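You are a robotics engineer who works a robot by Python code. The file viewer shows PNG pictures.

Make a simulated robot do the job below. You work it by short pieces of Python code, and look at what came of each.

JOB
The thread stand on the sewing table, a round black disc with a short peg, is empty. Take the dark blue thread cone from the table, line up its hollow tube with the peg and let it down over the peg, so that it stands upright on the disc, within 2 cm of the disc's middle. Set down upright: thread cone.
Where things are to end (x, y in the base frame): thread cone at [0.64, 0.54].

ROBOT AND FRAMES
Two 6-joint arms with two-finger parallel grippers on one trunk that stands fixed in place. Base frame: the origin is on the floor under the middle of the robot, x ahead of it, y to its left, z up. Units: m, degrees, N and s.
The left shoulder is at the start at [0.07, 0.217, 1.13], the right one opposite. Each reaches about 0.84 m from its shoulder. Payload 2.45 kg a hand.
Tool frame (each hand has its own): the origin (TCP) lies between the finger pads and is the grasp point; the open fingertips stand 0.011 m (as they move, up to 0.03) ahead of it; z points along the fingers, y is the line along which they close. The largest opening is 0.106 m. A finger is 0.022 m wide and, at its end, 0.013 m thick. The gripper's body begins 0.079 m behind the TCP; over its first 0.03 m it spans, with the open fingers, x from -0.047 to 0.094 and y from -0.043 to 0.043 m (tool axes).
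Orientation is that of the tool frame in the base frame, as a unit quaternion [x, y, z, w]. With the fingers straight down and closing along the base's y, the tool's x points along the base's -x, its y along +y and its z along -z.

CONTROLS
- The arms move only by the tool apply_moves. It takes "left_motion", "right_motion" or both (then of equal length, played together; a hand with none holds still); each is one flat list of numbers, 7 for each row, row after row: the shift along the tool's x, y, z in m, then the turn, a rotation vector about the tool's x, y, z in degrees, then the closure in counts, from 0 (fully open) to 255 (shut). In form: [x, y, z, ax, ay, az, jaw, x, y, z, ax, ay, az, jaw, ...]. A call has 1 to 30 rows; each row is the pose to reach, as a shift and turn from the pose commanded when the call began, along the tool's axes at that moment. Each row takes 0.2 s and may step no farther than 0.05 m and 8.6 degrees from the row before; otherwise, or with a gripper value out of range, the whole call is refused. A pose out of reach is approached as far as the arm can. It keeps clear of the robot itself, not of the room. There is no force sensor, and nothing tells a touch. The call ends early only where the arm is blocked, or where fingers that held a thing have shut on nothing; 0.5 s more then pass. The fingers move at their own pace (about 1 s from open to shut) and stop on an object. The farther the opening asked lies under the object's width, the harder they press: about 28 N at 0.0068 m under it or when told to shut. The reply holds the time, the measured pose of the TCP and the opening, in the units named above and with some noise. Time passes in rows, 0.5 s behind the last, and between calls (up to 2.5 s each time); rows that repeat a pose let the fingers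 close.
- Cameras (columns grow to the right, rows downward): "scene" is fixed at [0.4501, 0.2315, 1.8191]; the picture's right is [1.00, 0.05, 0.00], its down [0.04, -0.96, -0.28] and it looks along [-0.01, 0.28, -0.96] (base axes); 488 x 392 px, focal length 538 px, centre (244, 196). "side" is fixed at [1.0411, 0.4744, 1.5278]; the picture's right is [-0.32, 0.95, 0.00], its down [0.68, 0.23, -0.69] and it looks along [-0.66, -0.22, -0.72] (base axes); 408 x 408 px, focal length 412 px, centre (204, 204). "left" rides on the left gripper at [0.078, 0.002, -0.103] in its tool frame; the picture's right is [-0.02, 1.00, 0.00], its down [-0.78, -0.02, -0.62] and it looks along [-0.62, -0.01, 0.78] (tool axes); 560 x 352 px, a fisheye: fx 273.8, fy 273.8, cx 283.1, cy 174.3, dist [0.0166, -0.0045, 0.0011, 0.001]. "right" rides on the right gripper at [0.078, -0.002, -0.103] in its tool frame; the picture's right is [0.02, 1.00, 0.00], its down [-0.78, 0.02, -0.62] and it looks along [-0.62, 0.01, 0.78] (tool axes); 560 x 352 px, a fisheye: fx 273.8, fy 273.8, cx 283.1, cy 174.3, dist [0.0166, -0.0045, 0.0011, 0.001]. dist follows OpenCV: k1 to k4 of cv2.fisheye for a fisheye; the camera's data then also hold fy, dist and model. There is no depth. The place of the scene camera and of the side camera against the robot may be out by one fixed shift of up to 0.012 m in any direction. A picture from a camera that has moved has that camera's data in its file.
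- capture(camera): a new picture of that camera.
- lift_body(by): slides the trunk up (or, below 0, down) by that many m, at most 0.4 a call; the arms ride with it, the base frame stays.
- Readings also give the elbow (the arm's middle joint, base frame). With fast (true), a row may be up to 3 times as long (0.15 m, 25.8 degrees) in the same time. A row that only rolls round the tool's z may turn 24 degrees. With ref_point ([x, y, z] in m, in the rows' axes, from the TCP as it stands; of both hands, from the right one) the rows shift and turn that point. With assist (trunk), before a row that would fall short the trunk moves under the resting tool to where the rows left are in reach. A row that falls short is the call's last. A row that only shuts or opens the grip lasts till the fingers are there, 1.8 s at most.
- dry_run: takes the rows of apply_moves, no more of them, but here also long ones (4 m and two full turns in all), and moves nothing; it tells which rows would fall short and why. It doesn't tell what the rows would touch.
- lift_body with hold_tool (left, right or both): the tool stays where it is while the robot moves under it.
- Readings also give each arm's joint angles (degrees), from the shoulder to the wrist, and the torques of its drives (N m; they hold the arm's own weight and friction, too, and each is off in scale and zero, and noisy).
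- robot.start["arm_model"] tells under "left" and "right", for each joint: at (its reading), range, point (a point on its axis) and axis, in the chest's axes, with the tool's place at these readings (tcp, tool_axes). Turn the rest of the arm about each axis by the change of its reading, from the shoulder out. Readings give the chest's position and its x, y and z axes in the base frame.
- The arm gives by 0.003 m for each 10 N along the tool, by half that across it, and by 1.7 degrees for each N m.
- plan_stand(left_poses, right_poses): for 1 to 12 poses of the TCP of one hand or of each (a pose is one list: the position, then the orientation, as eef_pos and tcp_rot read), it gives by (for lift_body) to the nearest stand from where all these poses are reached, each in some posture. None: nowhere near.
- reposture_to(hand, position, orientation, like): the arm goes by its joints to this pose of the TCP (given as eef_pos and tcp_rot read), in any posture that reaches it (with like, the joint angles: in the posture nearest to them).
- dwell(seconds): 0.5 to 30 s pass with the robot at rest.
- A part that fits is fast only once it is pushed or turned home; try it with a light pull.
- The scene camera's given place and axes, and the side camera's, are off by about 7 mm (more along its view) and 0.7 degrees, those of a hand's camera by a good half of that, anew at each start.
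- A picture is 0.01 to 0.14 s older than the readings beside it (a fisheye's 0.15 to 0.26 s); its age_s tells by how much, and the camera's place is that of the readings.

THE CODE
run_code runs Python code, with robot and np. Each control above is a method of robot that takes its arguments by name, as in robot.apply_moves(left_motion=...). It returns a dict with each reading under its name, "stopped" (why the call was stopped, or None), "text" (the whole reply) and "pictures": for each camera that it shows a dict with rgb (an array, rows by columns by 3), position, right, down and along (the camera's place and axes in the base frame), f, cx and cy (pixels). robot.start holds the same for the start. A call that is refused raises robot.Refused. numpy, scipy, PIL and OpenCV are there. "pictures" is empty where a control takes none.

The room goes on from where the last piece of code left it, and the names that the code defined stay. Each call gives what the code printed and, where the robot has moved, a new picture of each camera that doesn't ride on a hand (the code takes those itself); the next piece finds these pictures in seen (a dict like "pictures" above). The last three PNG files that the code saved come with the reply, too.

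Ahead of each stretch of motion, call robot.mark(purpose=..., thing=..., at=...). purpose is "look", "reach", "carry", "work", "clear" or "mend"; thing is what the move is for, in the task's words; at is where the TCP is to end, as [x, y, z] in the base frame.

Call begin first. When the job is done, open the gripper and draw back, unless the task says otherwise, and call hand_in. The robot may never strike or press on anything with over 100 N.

Request:
begin()

```text
The code runs in /workdir/runs/start0.
t: 0.0
left_eef_pos: [0.3619, 0.4843, 1.1414]
left_tcp_rot: [0.0, 1.0, 0.0, 0.0]
left_finger_gap: 0.1059
left_joint angles: [21.9, 111.7, 0.0, 97.3, 114.1, -109.0, 7.1]
left_joint torques: [6.61, 11.1, 0.64, -2.35, -0.09, 0.04, -0.09]
left_elbow: [0.0554, 0.4963, 1.2439]
right_eef_pos: [0.6055, 0.0333, 1.1145]
right_tcp_rot: [0.0, 1.0, 0.001, -0.001]
right_finger_gap: 0.1063
right_joint angles: [110.1, -23.4, 0.0, 1.6, 8.6, -109.8, 25.1]
right_joint torques: [19.73, 4.39, 0.72, 7.9, 0.33, -0.17, 0.1]
right_elbow: [0.3144, -0.0979, 1.2512]
trunk travel left (down, up): [-0.603, 0.337]
chest position: [0.0028, 0.0024, 1.1286]
chest axes: [[1.0, -0.0002, -0.0028], [0.0002, 1.0, -0.0021], [0.0028, 0.0021, 1.0]]
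at 0 s; pictures: scene, side
```

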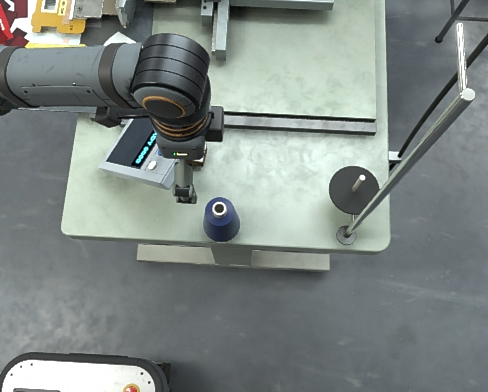

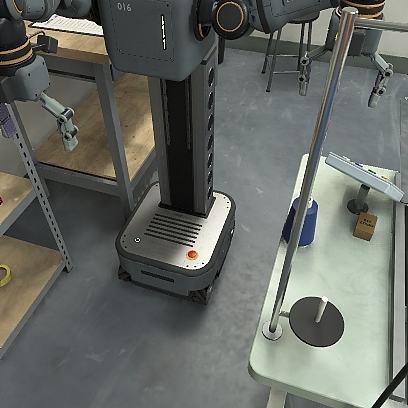

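```python
import cv2, json
from PIL import Image
S=robot.start
print(S.keys())
print(S['arm_model'])
P=S['pictures']
for k,v in P.items():
    print(k,{a:b for a,b in v.items() if a!='rgb'})
def save(p,name,s=2,box=None):
    im=Image.fromarray(p['rgb'] if isinstance(p,dict) else p)
    if box: im=im.crop(box)
    im=im.resize((int(im.width*s),int(im.height*s)),Image.BICUBIC); im.save(name)
save(P['scene'],'scene.png',3); save(P['side'],'side.png',3)
c=robot.capture(camera='left'); L0=c['pictures']['left']; save(L0,'left.png',2.5)
print({a:b for a,b in L0.items() if a!='rgb'})
```

```text
dict_keys(['stopped', 'text', 't', 'left_eef_pos', 'left_tcp_rot', 'left_finger_gap', 'left_joint angles', 'left_joint torques', 'left_elbow', 'right_eef_pos', 'right_tcp_rot', 'right_finger_gap', 'right_joint angles', 'right_joint torques', 'right_elbow', 'trunk travel left (down, up)', 'chest position', 'chest axes', 'pictures', 'arm_model'])
{'left': {'at': [21.93, 111.7, 0.0, 97.27, 114.09, -108.97, 7.09], 'range': [[-66.0, 170.0], [-23.0, 147.0], [0.0, 0.0], [2.0, 144.0], [-164.0, 164.0], [-115.0, 55.0], [-172.0, 172.0]], 'point': [[0.0668, 0.1453, 0.0009], [0.0668, 0.2143, 0.0011], [0.0544, 0.2972, 0.0318], [0.0528, 0.4906, 0.1148], [0.1488, 0.5056, 0.1603], [0.3542, 0.4797, 0.2325], [0.3545, 0.4799, 0.1775]], 'axis': [[0.0, -1.0, -0.0021], [0.9266, -0.0008, 0.3762], [0.0, 0.0, 0.0], [0.3495, 0.3716, -0.8601], [-0.9367, 0.1183, -0.3295], [-0.1237, -0.9923, -0.0044], [-0.0053, -0.0038, 1.0]], 'slides': [False, False, False, False, False, False, False], 'tcp': [0.3553, 0.4805, 0.0155], 'tool_axes': [[-1.0, 0.0003, -0.0053], [0.0003, 1.0, 0.0038], [0.0053, 0.0038, -1.0]]}, 'right': {'at': [110.1, -23.44, 0.0, 1.6, 8.56, -109.77, 25.11], 'range': [[-66.0, 170.0], [-23.0, 147.0], [0.0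, 0.0], [2.0, 144.0], [-164.0, 164.0], [-115.0, 55.0], [-172.0, 172.0]], 'point': [[0.0668, -0.15, 0.0003], [0.0668, -0.219, 0.0002], [0.1437, -0.1836, 0.0286], [0.3127, -0.1009, 0.1227], [0.4115, -0.0596, 0.1308], [0.598, 0.0274, 0.2063], [0.5982, 0.0278, 0.1513]], 'axis': [[0.0, -1.0, -0.0021], [0.3462, 0.002, -0.9381], [0.0, 0.0, 0.0], [0.3731, -0.9178, 0.1358], [0.8508, 0.3969, 0.3445], [0.4241, -0.9056, -0.004], [0.0043, 0.0065, -1.0]], 'slides': [False, False, False, False, False, False, False], 'tcp': [0.5989, 0.0288, -0.0107], 'tool_axes': [[-1.0, 0.0003, -0.0043], [0.0002, 1.0, 0.0065], [0.0043, 0.0065, -1.0]]}}
scene {'position': array([0.4501, 0.2315, 1.8191]), 'right': array([0.9989, 0.0466, 0.    ]), 'down': array([ 0.0447, -0.9577, -0.2841]), 'along': array([-0.0132,  0.2838, -0.9588]), 'f': 538.5, 'cx': 244.0, 'cy': 196.0, 'age_s': 0.053}
right {'position': array([0.5275, 0.0316, 1.2189]), 'right': array([-0.0217,  0.9998,  0.0024]), 'down': array([0.7835, 0.0155, 0.6211]), 'along': array([ 0.621 ,  0.0153, -0.7837]), 'f': 273.8, 'cx': 283.1, 'cy': 174.3, 'fy': 273.8, 'dist': array([ 0.0166, -0.0045,  0.0011,  0.001 ]), 'model': 'fisheye', 'age_s': 0.187}
left {'position': array([0.2851, 0.485 , 1.2443]), 'right': array([ 0.0203,  0.9998, -0.0014]), 'down': array([ 0.7838, -0.0151,  0.6208]), 'along': array([ 0.6207, -0.0136, -0.7839]), 'f': 273.8, 'cx': 283.1, 'cy': 174.3, 'fy': 273.8, 'dist': array([ 0.0166, -0.0045,  0.0011,  0.001 ]), 'model': 'fisheye', 'age_s': 0.229}
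side {'position': array([1.0411, 0.4744, 1.5278]), 'right': array([-0.3231,  0.9464,  0.    ]), 'down': array([ 0.6825,  0.233 , -0.6927]), 'along': array([-0.6556, -0.2238, -0.7212]), 'f': 411.8, 'cx': 204.0, 'cy': 204.0, 'age_s': 0.05}
{'position': array([0.2851, 0.485 , 1.2443]), 'right': array([ 0.0203,  0.9998, -0.0014]), 'down': array([ 0.7838, -0.0151,  0.6208]), 'along': array([ 0.6207, -0.0136, -0.7839]), 'f': 273.8, 'cx': 283.1, 'cy': 174.3, 'fy': 273.8, 'dist': array([ 0.0166, -0.0045,  0.0011,  0.001 ]), 'model': 'fisheye', 'age_s': 0.229}
at 0 s; pictures: scene.png, side.png, left.png
```

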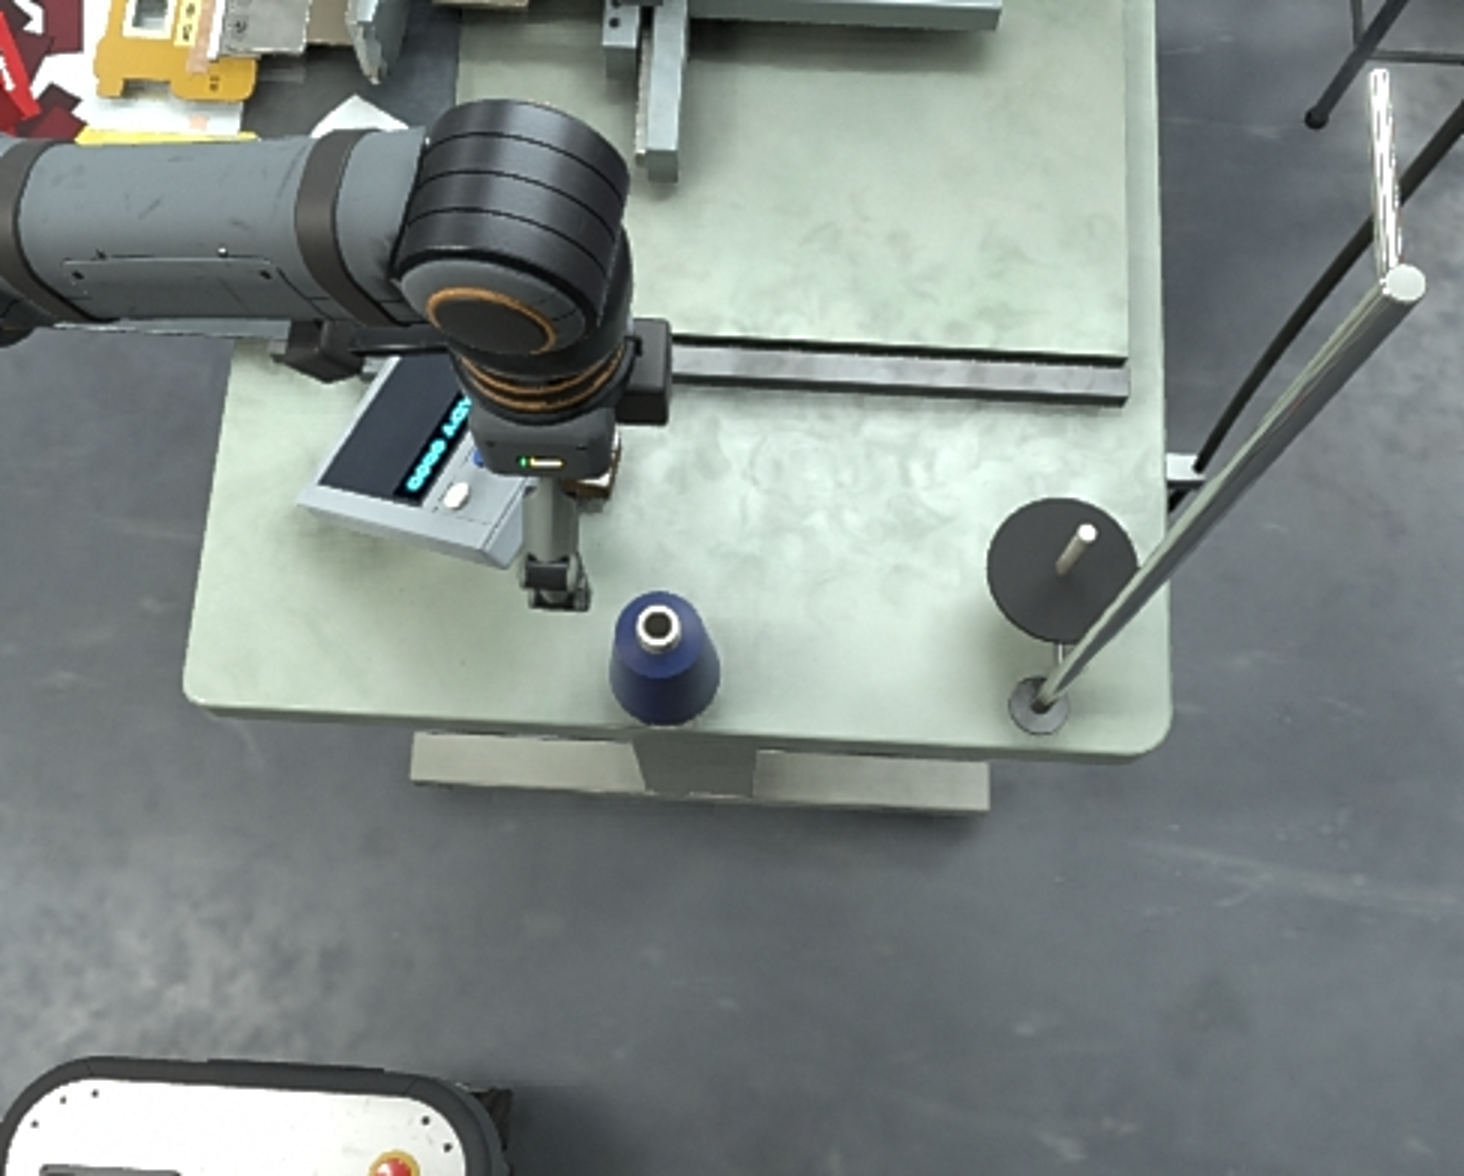

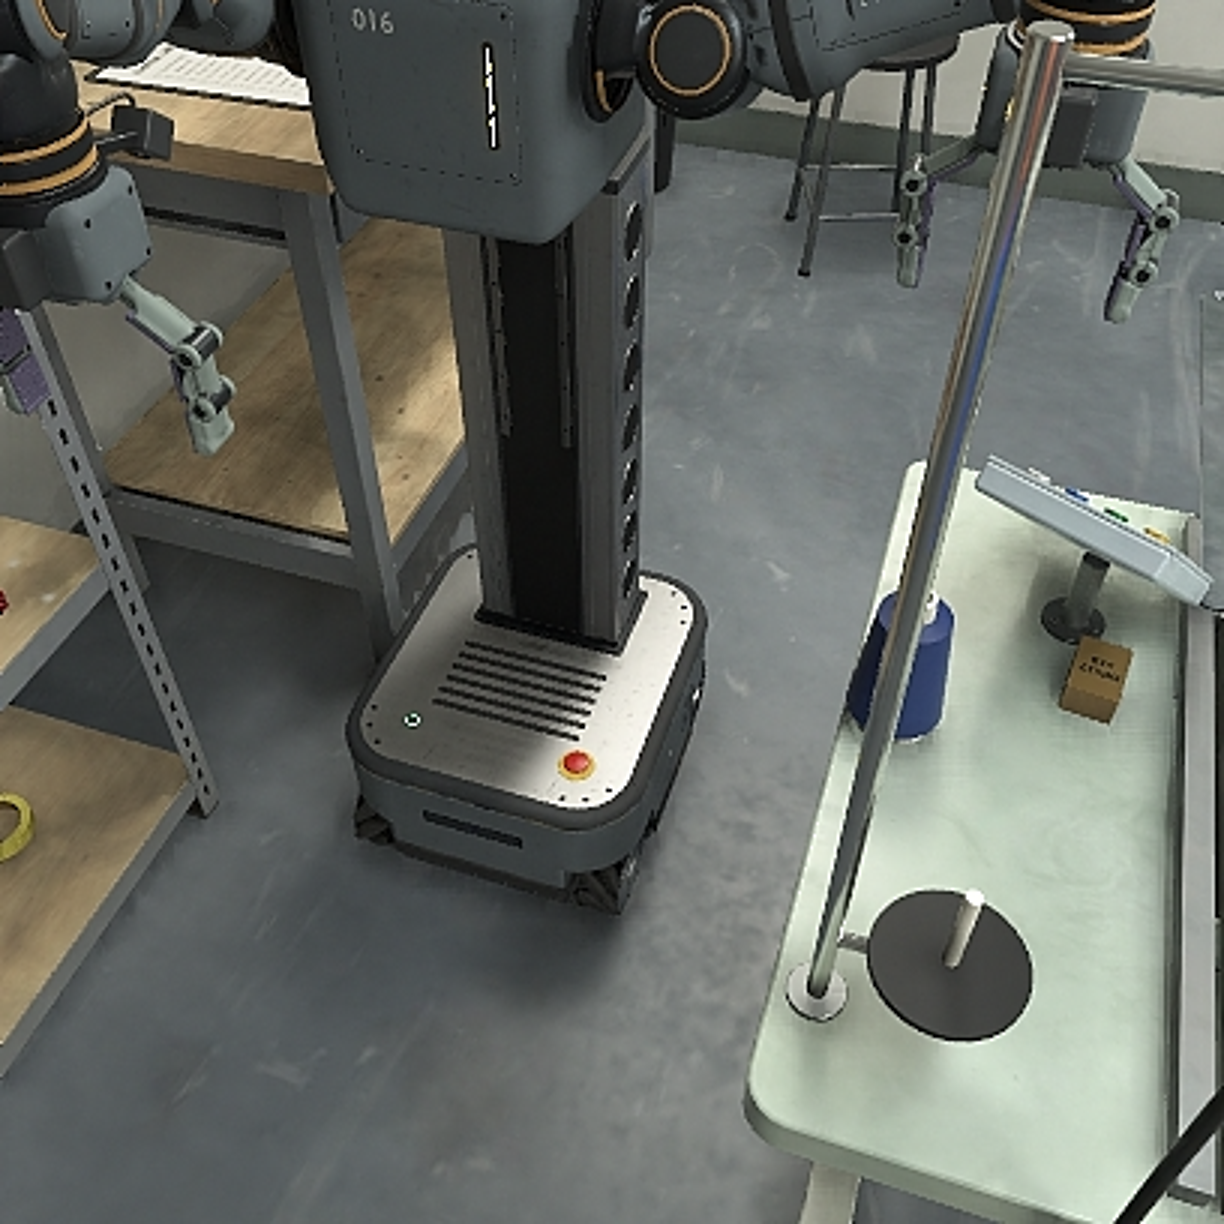

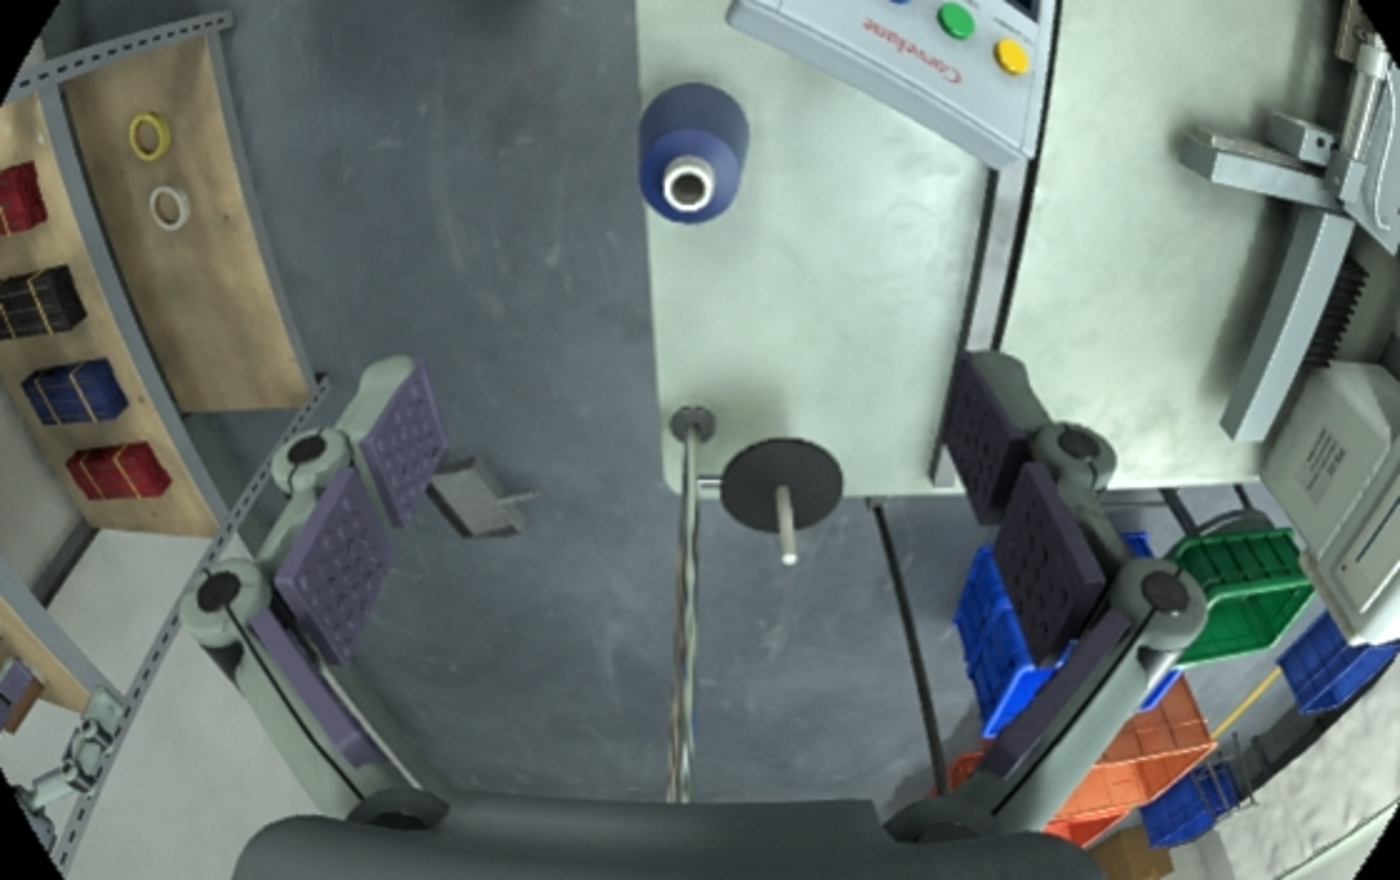

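```python
def ray(p,u,v):
    x=(u-p['cx'])/p['f']; y=(v-p['cy'])/p.get('fy',p['f'])
    if p.get('model')=='fisheye':
        td=np.hypot(x,y); k=p['dist']; t=td
        for _ in range(20):
            t=td/(1+k[0]*t**2+k[1]*t**4+k[2]*t**6+k[3]*t**8)
        d=np.array([x/td*np.sin(t),y/td*np.sin(t),np.cos(t)])
    else: d=np.array([x,y,1.])
    d=d[0]*np.array(p['right'])+d[1]*np.array(p['down'])+d[2]*np.array(p['along'])
    return np.array(p['position']),d/np.linalg.norm(d)
def proj(p,X):
    X=np.atleast_2d(X)-np.array(p['position'])
    x=X@np.array(p['right']);y=X@np.array(p['down']);z=X@np.array(p['along'])
    if p.get('model')=='fisheye':
        r=np.hypot(x,y);t=np.arctan2(r,z);k=p['dist']
        td=t*(1+k[0]*t**2+k[1]*t**4+k[2]*t**6+k[3]*t**8)
        a=x/r*td;b=y/r*td
    else: a=x/z;b=y/z
    return np.c_[p['cx']+p['f']*a,p['cy']+p.get('fy',p['f'])*b]
def tri(obs):
    A=np.zeros((3,3));b=np.zeros(3)
    for p,u,v in obs:
        o,d=ray(p,u,v);M=np.eye(3)-np.outer(d,d);A+=M;b+=M@o
    X=np.linalg.solve(A,b)
    return X,[np.round(proj(p,X)[0]-[u,v],1) for p,u,v in obs]
def onz(p,u,v,z):
    o,d=ray(p,u,v);return o+d*(z-o[2])/d[2]
from PIL import ImageDraw
def zoom(p,box,s=8,step=10,pts=None):
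    im=Image.fromarray(p['rgb']).crop(box);im=im.resize((im.width*s,im.height*s),Image.BICUBIC)
    d=ImageDraw.Draw(im)
    for u in range((box[0]//step+1)*step,box[2],step):
        x=(u-box[0]+.5)*s; d.line([(x,0),(x,8)],fill='red'); d.text((x+2,8),str(u),fill='red')
    for v in range((box[1]//step+1)*step,box[3],step):
        y=(v-box[1]+.5)*s; d.line([(0,y),(8,y)],fill='red'); d.text((10,y-4),str(v),fill='red')
    if pts is not None:
        for u,v in pts:
            x=(u-box[0]+.5)*s;y=(v-box[1]+.5)*s; d.ellipse([x-1,y-1,x+1,y+1],fill='red')
    return im
def cat(ims,name):
    W=sum(i.width for i in ims);H=max(i.height for i in ims);o=Image.new('RGB',(W,H));x=0
    for i in ims:o.paste(i,(x,0));x+=i.width
    o.save(name)
sc,sd=P['scene'],P['side']
cat([zoom(sc,(195,185,250,255)),zoom(sd,(275,185,330,255)),zoom(L0,(250,25,305,95))],'a.png')
cat([zoom(sc,(320,160,390,250)),zoom(sd,(255,285,355,355)),zoom(L0,(262,155,345,235))],'b.png')
```

```text
at 0 s; pictures: a.png
```

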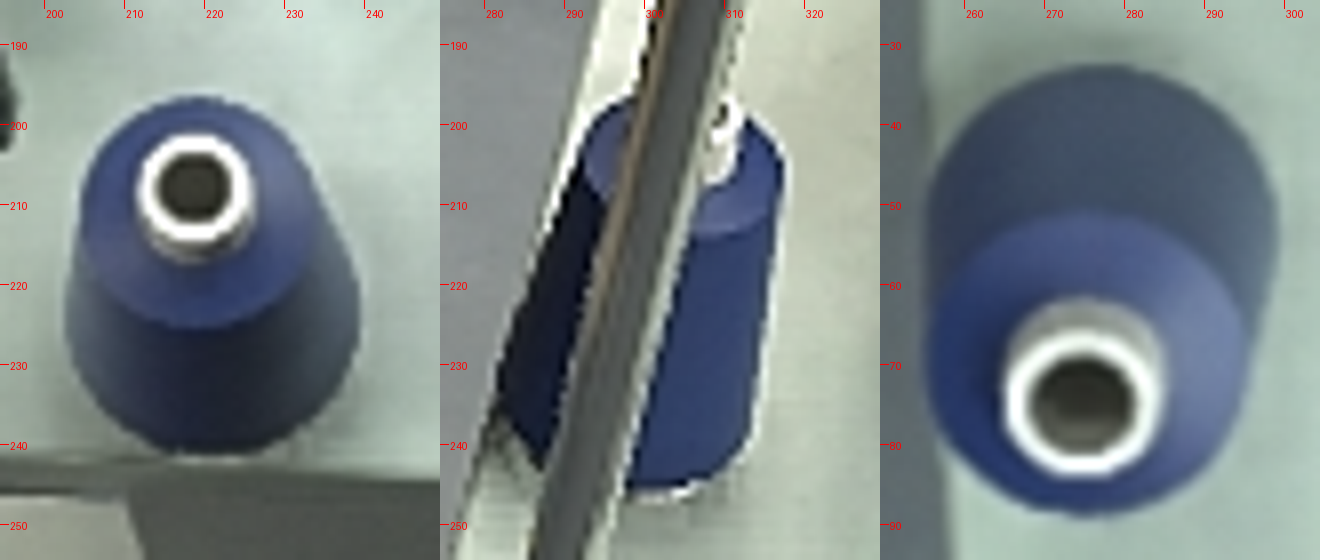

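View /workdir/runs/start0/b.png

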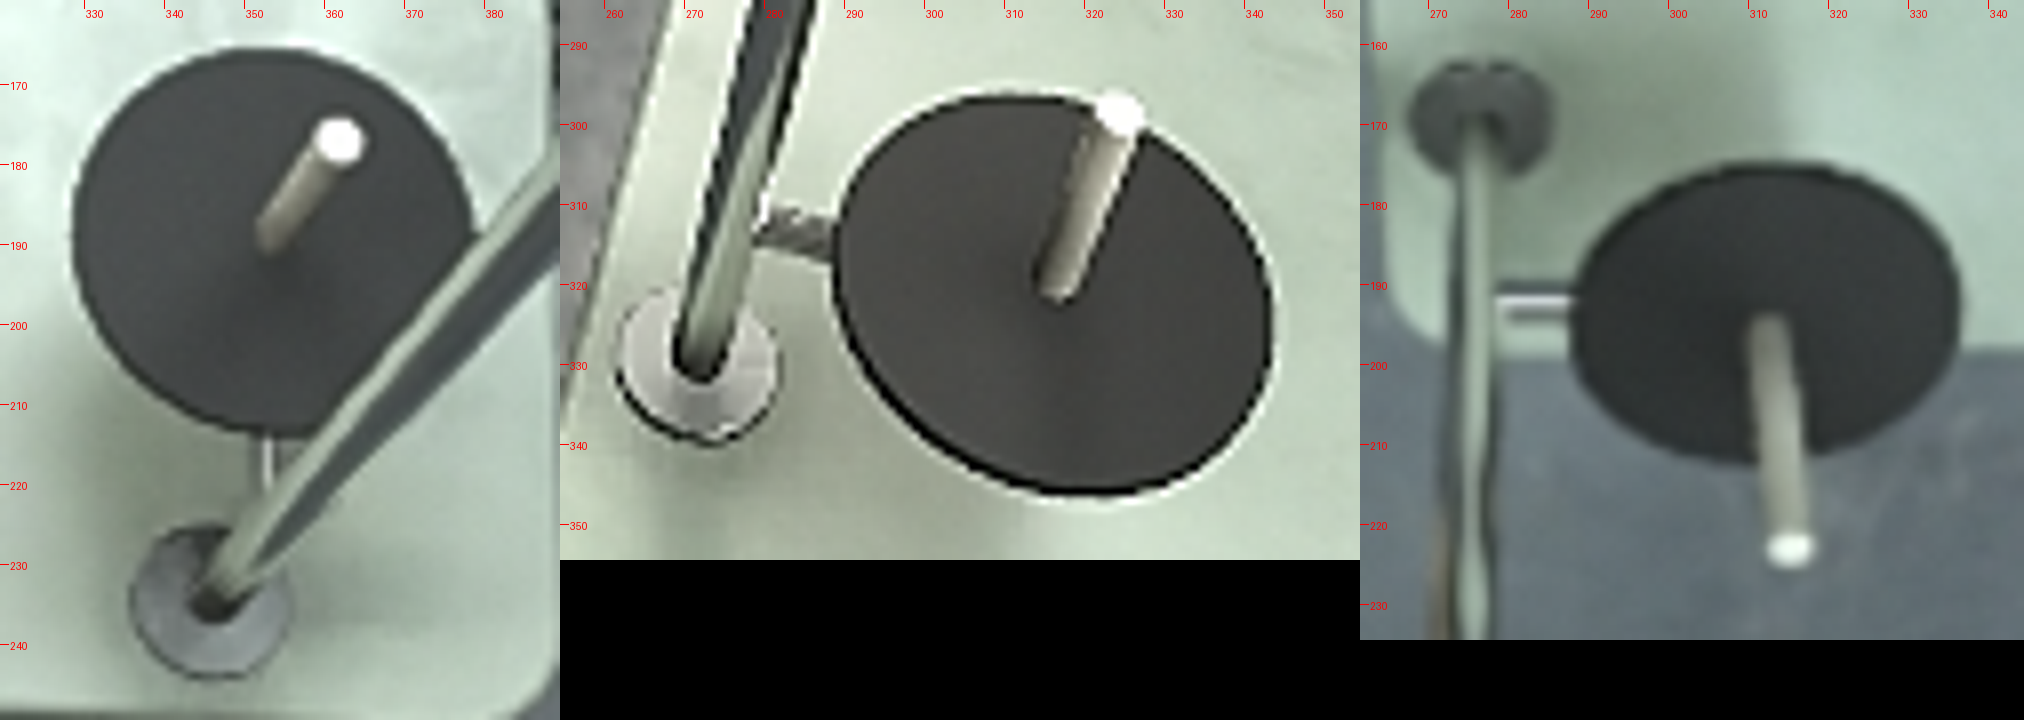

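```python
np.set_printoptions(precision=4,suppress=True,linewidth=150)
F={'pegtop':[(sc,362,177),(sd,324.6,298.6),(L0,315.3,223.1)],
'pegbase':[(sc,353.5,189.3),(sd,316.5,319.9),(L0,312.6,195.1)],
'flange':[(sc,345.9,234.7),(sd,271.8,330),(L0,276.6,169.5)],
'conetop':[(sc,218.6,208),(sd,306.5,198.5),(L0,274.9,74.9)],
'poletop':[(sc,467.5,94.5),(sd,349.7,10)],
'panelcorner':[(sc,99,167),(sd,329,153),(L0,292,3)],
}
for k,o in F.items():
    print(k,*tri(o))
    if len(o)==3: print('    ',tri(o[:2])[0],tri(o[1:])[0],tri(o[::2])[0])
R0=robot.capture(camera='right')['pictures']['right']; save(R0,'right.png',2.5)
```

```text
pegtop [0.6408 0.5391 0.9324] [array([-0. , -0.7]), array([-4.7, -0.8]), array([3.7, 0.2])]
     [0.6404 0.5428 0.9308] [0.6407 0.5397 0.9328] [0.6399 0.5349 0.9339]
pegbase [0.6403 0.5396 0.861 ] [array([ 0.2, -1. ]), array([-4.5, -0.9]), array([ 3.1, -0.1])]
     [0.6397 0.5432 0.8582] [0.6404 0.5405 0.8616] [0.639  0.535  0.8635]
flange [0.64   0.4698 0.7794] [array([-0.1, -0.4]), array([-3.6, -1.2]), array([3.1, 0. ])]
     [0.6398 0.4735 0.7761] [0.6399 0.4702 0.7796] [0.6382 0.4657 0.7837]
conetop [0.3928 0.4771 0.908 ] [array([-0.7,  0. ]), array([-2.3, -0.4]), array([4. , 0.8])]
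     [0.3935 0.4797 0.9078] [0.3919 0.477  0.9078] [0.3926 0.4742 0.9108]
poletop [0.6405 0.4708 1.3807] [array([-0.2, -5.1]), array([-5.3,  1.9])]
panelcorner [0.2578 0.5046 0.9696] [array([37. , 11.7]), array([  2.5, -12.8]), array([ 12.5, -41. ])]
     [0.1761 0.5292 0.8845] [0.2987 0.499  0.9649] [0.2723 0.4691 1.178 ]
at 0 s; pictures: right.png
```

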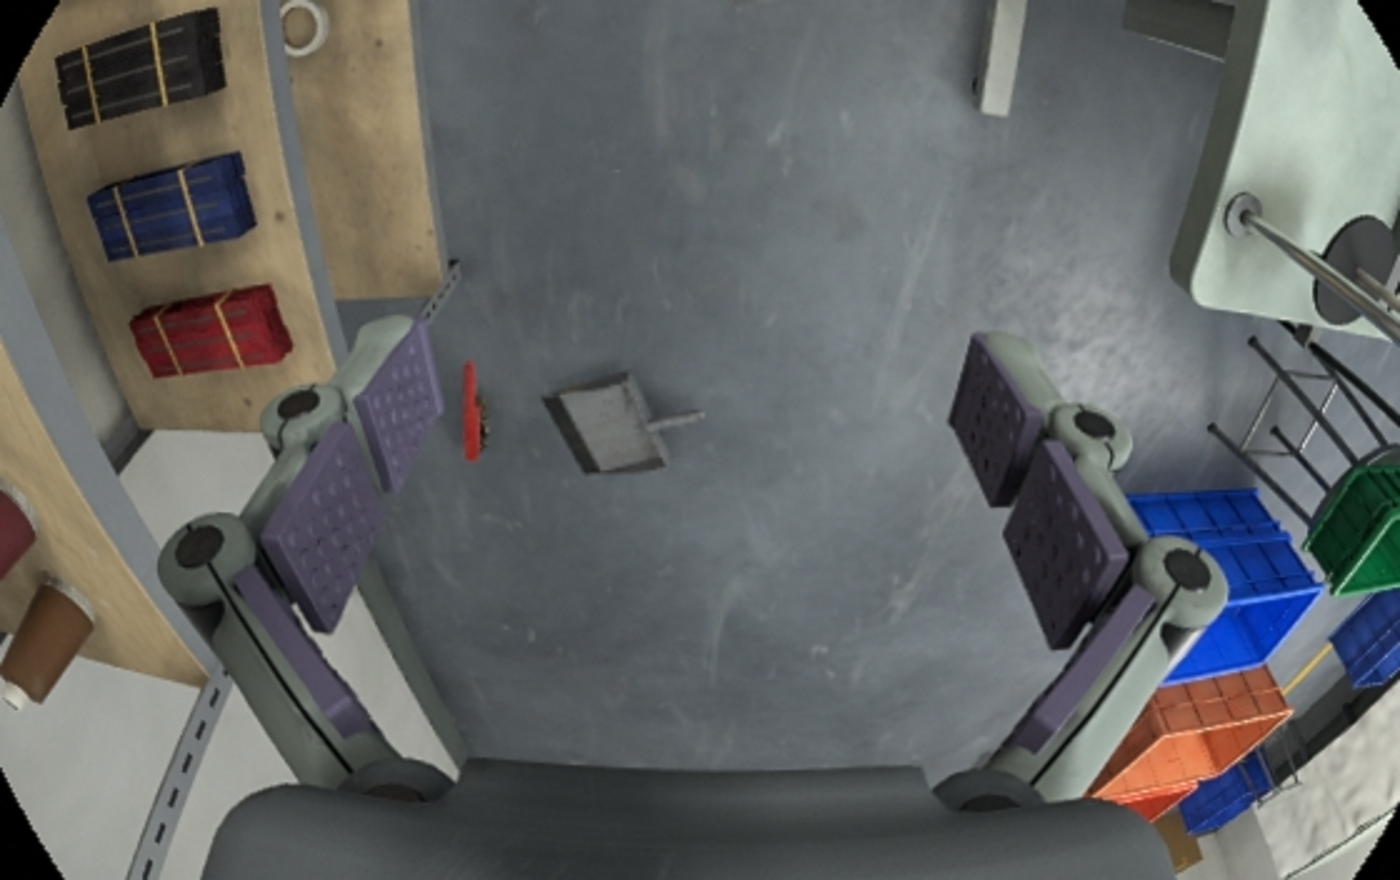

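```python
cat([zoom(sc,(90,110,215,200),6),zoom(sd,(315,140,408,250),6)],'a.png')
cat([zoom(L0,(270,0,440,90),7)],'b.png')
cat([zoom(sd,(272,222,322,256),16,5),zoom(sc,(198,215,246,249),16,5)],'c.png')
print(tri([(sc,167,188),(sd,326,160),(L0,292,6)]))
print(tri([(sd,400,200),(L0,402,66)]))
```

```text
(array([0.3046, 0.4978, 0.9484]), [array([-1.4, -0.4]), array([-2.4, -0.1]), array([4.5, 1.9])])
(array([0.3684, 0.645 , 0.9312]), [array([-8.8,  1. ]), array([12.8,  1.4])])
at 0 s; pictures: a.png, b.png, c.png
```

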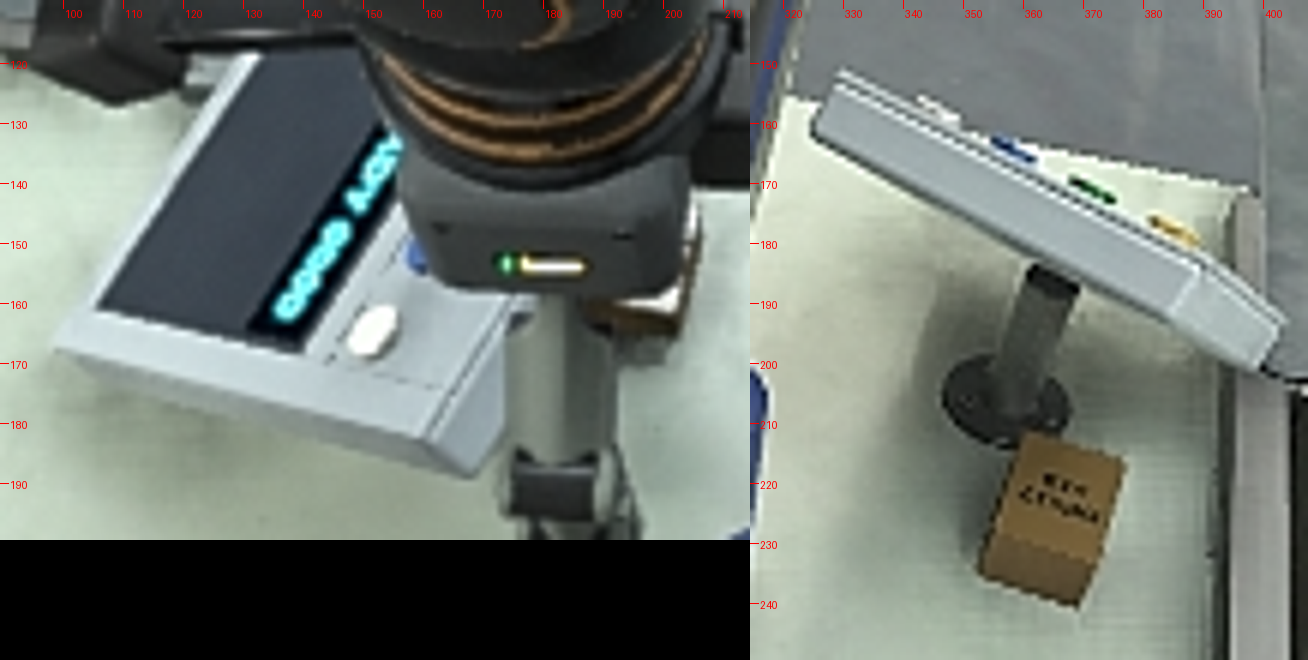

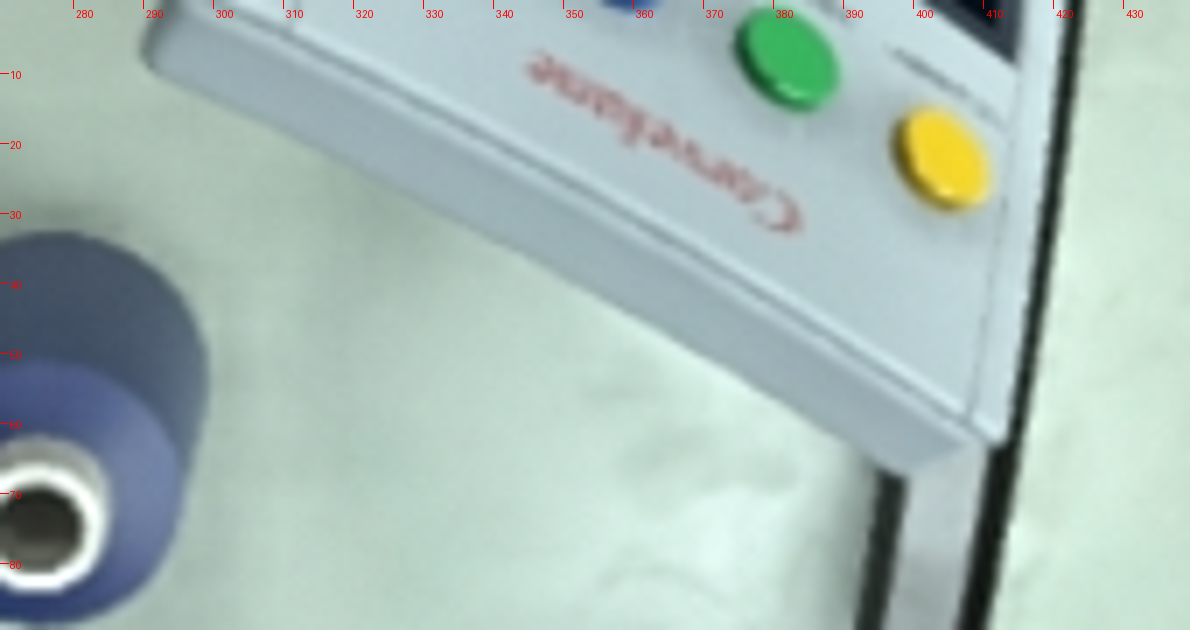

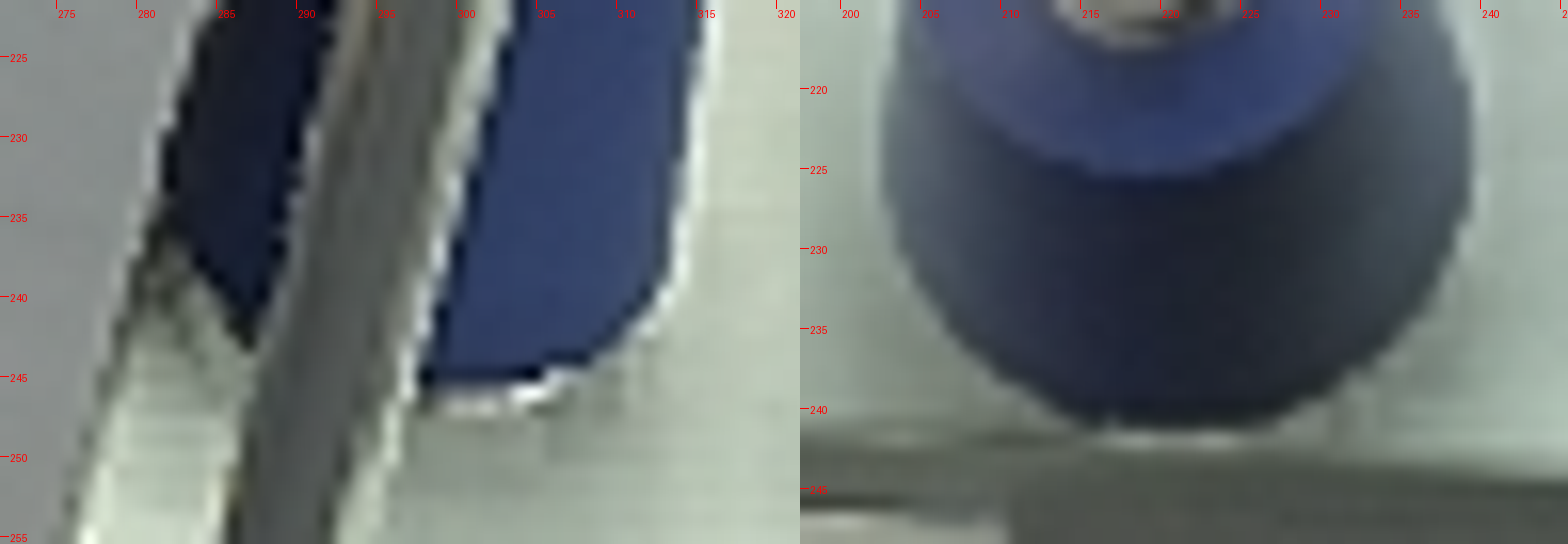

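```python
from scipy.spatial.transform import Rotation as Rot, Slerp
from scipy.optimize import least_squares
AM=S['arm_model']['left']
CH=np.array(S['chest position']);CA=np.array(S['chest axes']).T
def fk(q,dz=0):
    R=np.eye(3);t=np.zeros(3);pts=[]
    for i in range(7):
        p=np.array(AM['point'][i]);a=np.array(AM['axis'][i])
        pts.append(R@p+t)
        if np.linalg.norm(a)>0:
            Ri=Rot.from_rotvec(a/np.linalg.norm(a)*np.radians(q[i]-AM['at'][i])).as_matrix()
            t=t+R@(p-Ri@p);R=R@Ri
    tcp=R@np.array(AM['tcp'])+t;Rt=R@np.array(AM['tool_axes']).T
    W=lambda x:CA@x+CH+[0,0,dz]
    return W(tcp),CA@Rt,np.array([W(p) for p in pts])
idx=[0,1,3,4,5,6]
def ik(p,R,q0,dz=0):
    def f(x):
        q=np.zeros(7);q[idx]=x;a,b,_=fk(q,dz)
        return np.r_[(a-p)*5,Rot.from_matrix(b@R.T).as_rotvec()]
    r=least_squares(f,np.array(q0)[idx]);q=np.zeros(7);q[idx]=r.x
    return q,np.linalg.norm(r.fun)
Rd=Rot.from_quat([0,1,0,0])
def ori(yaw,tilt): return (Rot.from_euler('z',yaw,degrees=True)*Rot.from_euler('y',-tilt,degrees=True)*Rd).as_matrix()
q0=np.array(S['left_joint angles'])
print(fk(q0)[0],ori(0,45))
for tilt in (35,45,55):
  for nm,p,yaws in (('pick',[.393,.476,.865],(45,60,75)),('over',[.64,.539,1.04],(-10,0,10)),('place',[.64,.539,.95],(-10,0,10))):
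    for y in yaws:
        q,e=ik(np.array(p),ori(y,tilt),q0);pts=fk(q)[2]
        print(tilt,nm,y,q.round(0),round(e,3),'elb',pts[3].round(3),'wr',pts[5].round(3))
print(onz(sc,99,167,1.0),onz(sc,99,167,1.03), tri([(sc,151,165),(sd,346,157.5)]),tri([(sd,385,177.5),(L0,404,22)]))
```

```text
[0.3581 0.4827 1.1419] [[-0.7071  0.      0.7071]
 [ 0.      1.      0.    ]
 [-0.7071  0.     -0.7071]]
35 pick 45 [-19.  90.   0. 127.  43. -84.  93.] 0.24 elb [0.098 0.514 1.12 ] wr [0.36  0.346 1.031]
35 pick 60 [-18.  90.   0. 126.  45. -88. 105.] 0.13 elb [0.098 0.514 1.12 ] wr [0.362 0.347 1.035]
35 pick 75 [-16.  90.   0. 125.  48. -92. 115.] 0.025 elb [0.098 0.514 1.121] wr [0.367 0.352 1.041]
35 over -10 [-40. 136.   0.  58. 171. -48. -45.] 0.0 elb [0.23  0.424 1.274] wr [0.517 0.561 1.218]
35 over 0 [-36. 136.   0.  64. 160. -41. -27.] 0.0 elb [0.221 0.423 1.284] wr [0.516 0.539 1.218]
35 over 10 [-35. 137.   0.  68. 149. -38.  -8.] 0.0 elb [0.219 0.418 1.293] wr [0.517 0.517 1.218]
35 place -10 [-49. 134.   0.  61. 179. -38. -52.] 0.0 elb [0.245 0.43  1.244] wr [0.517 0.561 1.128]
35 place 0 [-45. 134.   0.  67. 166. -31. -33.] 0.0 elb [0.239 0.429 1.255] wr [0.516 0.539 1.128]
35 place 10 [-44. 136.   0.  71. 151. -26. -10.] 0.0 elb [0.238 0.425 1.263] wr [0.517 0.517 1.128]
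45 pick 45 [-26.  90.   0. 132.  25. -86. 104.] 0.227 elb [0.096 0.514 1.116] wr [0.33  0.322 1.   ]
45 pick 60 [-24.  90.   0. 131.  30. -91. 112.] 0.097 elb [0.097 0.514 1.117] wr [0.337 0.325 1.01 ]
45 pick 75 [-30. 113.   0. 128.  49. -82. 136.] 0.0 elb [0.154 0.491 1.214] wr [0.353 0.328 1.018]
45 over -10 [-33. 129.   0.  67. 172. -36. -50.] 0.0 elb [0.197 0.448 1.27 ] wr [0.489 0.566 1.193]
45 over 0 [-29. 129.   0.  74. 154. -28. -27.] 0.0 elb [0.188 0.448 1.278] wr [0.487 0.539 1.193]
45 over 10 [-28. 131.   0.  79. 133. -25.   2.] 0.0 elb [0.187 0.443 1.286] wr [0.489 0.512 1.193]
45 place -10 [ 37.  52.   0.  68.  63. -72. -27.] 0.0 elb [0.204 0.451 1.001] wr [0.489 0.566 1.103]
45 place 0 [ 33.  52.   0.  75.  56. -70. -12.] 0.0 elb [0.195 0.451 0.993] wr [0.487 0.539 1.103]
45 place 10 [ 32.  50.   0.  80.  45. -70.   1.] 0.0 elb [0.195 0.446 0.984] wr [0.489 0.512 1.103]
55 pick 45 [-35.  90.   0. 134.   8. -88. 113.] 0.19 elb [0.094 0.514 1.112] wr [0.3   0.311 0.967]
55 pick 60 [-31.  90.   0. 134.  17. -93. 118.] 0.047 elb [0.095 0.514 1.114] wr [0.313 0.313 0.984]
55 pick 75 [ -12.   47.    0.  129.   -9. -109.   85.] 0.0 elb [0.058 0.436 0.926] wr [0.347 0.304 0.99 ]
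55 over -10 [-28. 122.   0.  74. 176. -27. -60.] 0.0 elb [0.17  0.47  1.253] wr [0.465 0.57  1.165]
55 over 0 [-24. 121.   0.  81. 146. -17. -26.] 0.0 elb [0.159 0.472 1.256] wr [0.462 0.539 1.165]
55 over 10 [-23. 123.   0.  87. 102. -15.  25.] 0.0 elb [0.16  0.467 1.266] wr [0.465 0.508 1.165]
55 place -10 [ 26.  58.   0.  73.  76. -57. -29.] 0.0 elb [0.167 0.468 0.999] wr [0.465 0.57  1.075]
55 place 0 [ 22.  58.   0.  81.  64. -53. -10.] 0.0 elb [0.156 0.47  0.996] wr [0.462 0.539 1.075]
55 place 10 [ 21.  56.   0.  86.  49. -54.   8.] 0.0 elb [0.156 0.465 0.986] wr [0.465 0.508 1.075]
[0.203  0.5118 1.    ] [0.2121 0.5015 1.03  ] (array([0.2744, 0.5416, 0.9426]), [array([-0.2, -1.3]), array([-1.1,  0.2])]) (array([0.3124, 0.6237, 0.9396]), [array([-2.4,  0.4]), array([4.1, 0.2])])
at 0 s; pictures: none, as the robot has not moved
```

```python
def onx(p,u,v,x):
    o,d=ray(p,u,v);return o+d*(x-o[0])/d[0]
for uv in [(303,94),(372,106),(297.5,78),(386,90),(300,60),(393,70)]: print(onx(sd,*uv,0.362)-np.array(S['left_eef_pos']))
# panel as point cloud (conservative)
A_,B_,C_=np.array([.305,.497,.955]),np.array([.36,.645,.95]),np.array([.203,.512,1.0])
panel=np.array([A_+a*(B_-A_)+b*(C_-A_)+[0,0,-h] for a in np.linspace(0,1,16) for b in np.linspace(0,1,12) for h in (0,.015,.03)])
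pole=np.array([[.64,.469,z] for z in np.arange(.78,1.38,.005)])
def hand_spheres(p,R,gap):
    g=gap/2;L=[]
    for s in(-1,1):
        L+=[([0,s*(g+.006),.005 if gap>.1 else .017],.011),([0,s*(g+.014),-.02],.012),([0,s*(min(g+.02,.066)),-.055],.014),([0,s*.02,-.10],.035)]
    L+=[([.078,0,-.103],.024),([-.03,0,-.1],.025),([0,0,-.15],.04),([0,0,-.217],.05)]
    return [(p+R@np.array(c),r) for c,r in L]
def clear(p,R,q,gap,cloud):
    sp=hand_spheres(p,R,gap);pts=fk(q)[2]
    sp+=[(pts[3]+t*(pts[5]-pts[3]),.05) for t in np.linspace(0,1,8)]
    return min(np.linalg.norm(cloud-c,axis=1).min()-r for c,r in sp)
def bez(cp,t):
    cp=[np.array(c,float) for c in cp]
    while len(cp)>1: cp=[(1-t)*a+t*b for a,b in zip(cp[:-1],cp[1:])]
    return cp[0]
def ease(n,r=0.25):
    t=(np.arange(n)+.5)/n;v=np.minimum(1,np.minimum(t,1-t)/r);return np.cumsum(v)/v.sum()
def rows(p0,R0,poses,jaws):
    out=[]
    if np.isscalar(jaws): jaws=[jaws]*len(poses)
    for (p,R),j in zip(poses,jaws):
        out+=list(R0.T@(p-p0))+list(Rot.from_matrix(R0.T@R).as_rotvec(degrees=True))+[j]
    return [float(x) for x in out]
def check(poses,q,gap):
    for p,R in poses:
        q,e=ik(p,R,q);print(p.round(3),q.round(0),round(e,3),'panel %.3f pole %.3f'%(clear(p,R,q,gap,panel),clear(p,R,q,gap,pole)-.007))
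    return q
p0=np.array(S['left_eef_pos']);Rs=Rot.from_quat(S['left_tcp_rot']).as_matrix()
G=np.array([.393,.476,.868]);RG=ori(62,45);PG=G-.085*RG[:,2]
sl=Slerp([0,1],Rot.from_matrix([Rs,RG]))
path1=[(bez([p0,G-.21*RG[:,2]+[.02,0,0.02],PG],t),sl(min(1,t*1.05)).as_matrix()) for t in ease(13)]
q=check(path1,q0,.106)
q=check([(G-d*RG[:,2],RG) for d in(.06,.04,.02,0)],q,.106)
print(robot.dry_run(left_motion=rows(p0,Rs,path1,0))['text'])
O=np.array([.64,.539,1.05])
path2=[(bez([G,G+[0,0,.17],O+[-.15,-.03,.01],O],t),ori(62-67*np.clip((t-.15)/.85,0,1),45)) for t in ease(14)]
q=check(path2,q,.058)
q=check([(O-[0,0,d],ori(-5,45)) for d in(.05,.1)],q,.058)
```

```text
[ 0.0001 -0.0533 -0.0113]
[ 0.0001  0.0665 -0.0114]
[ 0.0001 -0.068   0.0176]
[0.0001 0.0795 0.0222]
[ 0.0001 -0.0692  0.0509]
[0.0001 0.0793 0.0582]
[0.361 0.48  1.138] [  22.  111.    0.   98.  113. -108.    9.] 0.0 panel 0.169 pole 0.218
[0.36  0.468 1.128] [  29.  102.    0.  104.  106. -113.   18.] 0.0 panel 0.161 pole 0.223
[0.357 0.449 1.112] [  36.   90.    0.  110.   97. -121.   30.] 0.041 panel 0.133 pole 0.232
[0.355 0.429 1.09 ] [  33.   90.    0.  118.   95. -118.   42.] 0.096 panel 0.127 pole 0.244
[0.354 0.414 1.068] [  30.   90.    0.  125.   91. -116.   54.] 0.131 panel 0.109 pole 0.256
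[0.353 0.403 1.047] [  26.   90.    0.  132.   85. -113.   66.] 0.147 panel 0.093 pole 0.264
[0.354 0.397 1.025] [  21.   90.    0.  138.   78. -112.   77.] 0.148 panel 0.078 pole 0.259
[0.355 0.395 1.003] [  14.   90.    0.  142.   70. -110.   88.] 0.138 panel 0.065 pole 0.252
[0.357 0.398 0.981] [   6.   90.    0.  145.   60. -110.   98.] 0.119 panel 0.054 pole 0.242
[0.359 0.405 0.959] [  -2.   90.    0.  146.   50. -109.  107.] 0.094 panel 0.046 pole 0.230
[0.362 0.414 0.942] [  -9.   90.    0.  145.   43. -108.  113.] 0.072 panel 0.041 pole 0.220
[0.364 0.421 0.932] [ -12.   90.    0.  144.   40. -107.  114.] 0.073 panel 0.036 pole 0.216
[0.365 0.423 0.928] [ -12.   90.    0.  144.   40. -106.  114.] 0.077 panel 0.033 pole 0.214
[0.373 0.439 0.91 ] [ -16.   90.    0.  140.   37. -102.  114.] 0.086 panel 0.026 pole 0.202
[0.38  0.451 0.896] [-19.  90.   0. 137.  35. -99. 113.] 0.089 panel 0.020 pole 0.193
[0.386 0.464 0.882] [-21.  90.   0. 134.  33. -95. 113.] 0.088 panel 0.023 pole 0.184
[0.393 0.476 0.868] [-23.  90.   0. 131.  32. -92. 113.] 0.083 panel 0.018 pole 0.176
left hand would fall short: row 3, 4, 5, 6, 7, 8, 9, 10, 11, 12, 13 (row 3: joint 5 at its end (1 is at the shoulder); short by 0.024 m and 6.0 degrees; the last pose is in reach with the trunk moved by 0.1 m; with assist the robot looks for a place from which the rows are in reach)
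[0.393 0.476 0.875] [-22.  90.   0. 131.  32. -93. 112.] 0.09 panel 0.029 pole 0.192
[0.394 0.476 0.894] [-18.  90.   0. 132.  35. -96. 110.] 0.107 panel 0.029 pole 0.192
[0.397 0.477 0.924] [-12.  90.   0. 132.  39. -99. 106.] 0.12 panel 0.030 pole 0.188
[0.406 0.48  0.959] [  -4.   90.    0.  131.   43. -100.   98.] 0.162 panel 0.047 pole 0.180
[0.42  0.484 0.987] [  3.  90.   0. 129.  47. -98.  87.] 0.2 panel 0.070 pole 0.168
[0.438 0.49  1.01 ] [  8.  90.   0. 125.  52. -95.  76.] 0.217 panel 0.096 pole 0.152
[0.46  0.496 1.026] [ 12.  90.   0. 119.  56. -89.  64.] 0.214 panel 0.102 pole 0.132
[0.487 0.503 1.039] [ 14.  90.   0. 113.  61. -82.  52.] 0.186 panel 0.108 pole 0.109
[0.517 0.511 1.047] [ 15.  90.   0. 107.  68. -73.  39.] 0.132 panel 0.110 pole 0.083
[0.551 0.519 1.051] [ 13.  90.   0. 100.  75. -64.  25.] 0.047 panel 0.108 pole 0.055
[0.588 0.528 1.052] [ 31.  68.   0.  91.  64. -76.   5.] 0.0 panel 0.022 pole 0.027
[0.616 0.534 1.051] [ 42.  57.   0.  80.  58. -82.  -9.] 0.0 panel 0.004 pole 0.014
[0.634 0.538 1.05 ] [ 48.  52.   0.  73.  55. -84. -16.] 0.0 panel 0.019 pole 0.015
[0.64  0.539 1.05 ] [ 50.  51.   0.  70.  54. -84. -19.] 0.0 panel 0.025 pole 0.015
[0.64  0.539 1.   ] [ 42.  52.   0.  72.  58. -77. -19.] 0.0 panel 0.011 pole 0.015
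[0.64  0.539 0.95 ] [ 35.  52.   0.  72.  60. -71. -20.] 0.0 panel -0.001 pole 0.015
at 0 s; pictures: scene, side
```

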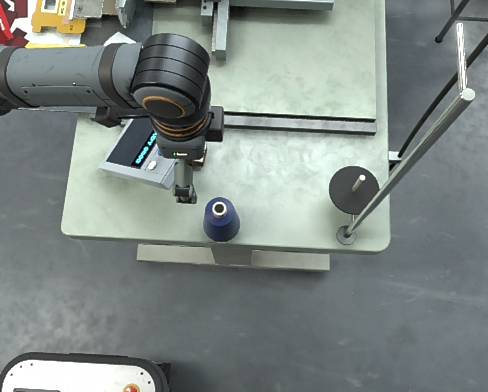

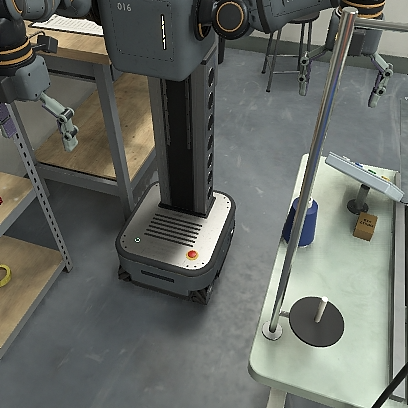

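```python
qs=np.array([-30,125,0,128,55,-80,140.])
for yaw in(76,80,85):
    RG=ori(yaw,45)
    for off in([0,0,0],[-.005,-.03,.075],[0,-.02,.08],[0,0,.1]):
        print(yaw,off,*ik(G+off,RG,qs))
RG=ori(78,45);PG=G+[-.004,-.025,.075]
qP,_=ik(PG,RG,qs)
path1=[]
for t in ease(14):
    a,b,_=fk(q0+(qP-q0)*t);path1.append((a,b))
q=check(path1,q0,.106)
```

```text
76 [0, 0, 0] [-30.2254 114.8052   0.     128.1473  50.6127 -81.5307 137.4874] 1.4243719880077547e-08
76 [-0.005, -0.03, 0.075] [-15.6155 118.8186   0.     134.6966  62.6277 -87.4394 133.4909] 1.0196843508249873e-11
76 [0, -0.02, 0.08] [-13.2747 113.2311   0.     133.1983  60.1305 -90.9657 128.6927] 5.991525299987755e-13
76 [0, 0, 0.1] [  -1.6407   89.9882    0.      131.2279   47.6125 -108.8524  110.8862] 0.021063082450172584
80 [0, 0, 0] [-33.3257 124.007    0.     126.2936  57.7368 -76.8682 144.2247] 1.6896879048918712e-09
80 [-0.005, -0.03, 0.075] [-18.8358 128.9649   0.     132.7094  69.8467 -81.1268 139.5635] 1.1856302484340412e-10
80 [0, -0.02, 0.08] [-17.1661 124.7249   0.     131.2225  68.0759 -83.8083 135.8356] 1.094846637808446e-10
80 [0, 0, 0.1] [ -7.3551 105.7008   0.     130.1224  59.1204 -98.6479 122.639 ] 5.54259847579676e-08
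85 [0, 0, 0] [-36.0029 131.7587   0.     123.806   65.3421 -72.9729 149.2513] 1.2073766295947812e-12
85 [-0.005, -0.03, 0.075] [-21.74   137.2052   0.     130.0844  77.1887 -76.3839 143.9629] 2.559410190848665e-13
85 [0, -0.02, 0.08] [-20.4709 133.6446   0.     128.6031  75.6647 -78.6887 140.8808] 4.819471071369492e-13
85 [0, 0, 0.1] [-13.4238 121.215    0.     127.553   70.2819 -88.6824 132.2061] 4.327643049475765e-09
[0.359 0.483 1.139] [  21.  112.    0.   98.  113. -109.    9.] 0.0 panel 0.169 pole 0.219
[0.362 0.485 1.13 ] [  20.  112.    0.   99.  111. -108.   14.] 0.0 panel 0.162 pole 0.215
[0.366 0.487 1.115] [  17.  113.    0.  102.  108. -106.   23.] 0.0 panel 0.152 pole 0.208
[0.371 0.49  1.095] [  14.  114.    0.  105.  103. -104.   35.] 0.0 panel 0.138 pole 0.199
[0.376 0.492 1.076] [  10.  115.    0.  108.   99. -102.   47.] 0.0 panel 0.124 pole 0.195
[0.38  0.493 1.058] [   6.  115.    0.  112.   94. -100.   59.] 0.0 panel 0.109 pole 0.194
[0.383 0.492 1.04 ] [  3. 116.   0. 115.  89. -98.  71.] 0.0 panel 0.094 pole 0.188
[0.386 0.49  1.022] [ -1. 117.   0. 119.  85. -95.  83.] 0.0 panel 0.077 pole 0.181
[0.389 0.485 1.004] [ -5. 118.   0. 122.  80. -93.  95.] 0.0 panel 0.059 pole 0.175
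[0.391 0.477 0.986] [ -8. 119.   0. 125.  75. -91. 107.] 0.0 panel 0.040 pole 0.171
[0.391 0.468 0.968] [-12. 120.   0. 129.  71. -89. 119.] 0.0 panel 0.025 pole 0.170
[0.39  0.459 0.954] [-14. 121.   0. 131.  67. -87. 128.] 0.0 panel 0.025 pole 0.172
[0.389 0.453 0.946] [-16. 121.   0. 133.  65. -86. 133.] 0.0 panel 0.028 pole 0.174
[0.389 0.451 0.943] [-17. 121.   0. 133.  65. -86. 135.] 0.0 panel 0.030 pole 0.175
at 0 s; pictures: none, as the robot has not moved
```

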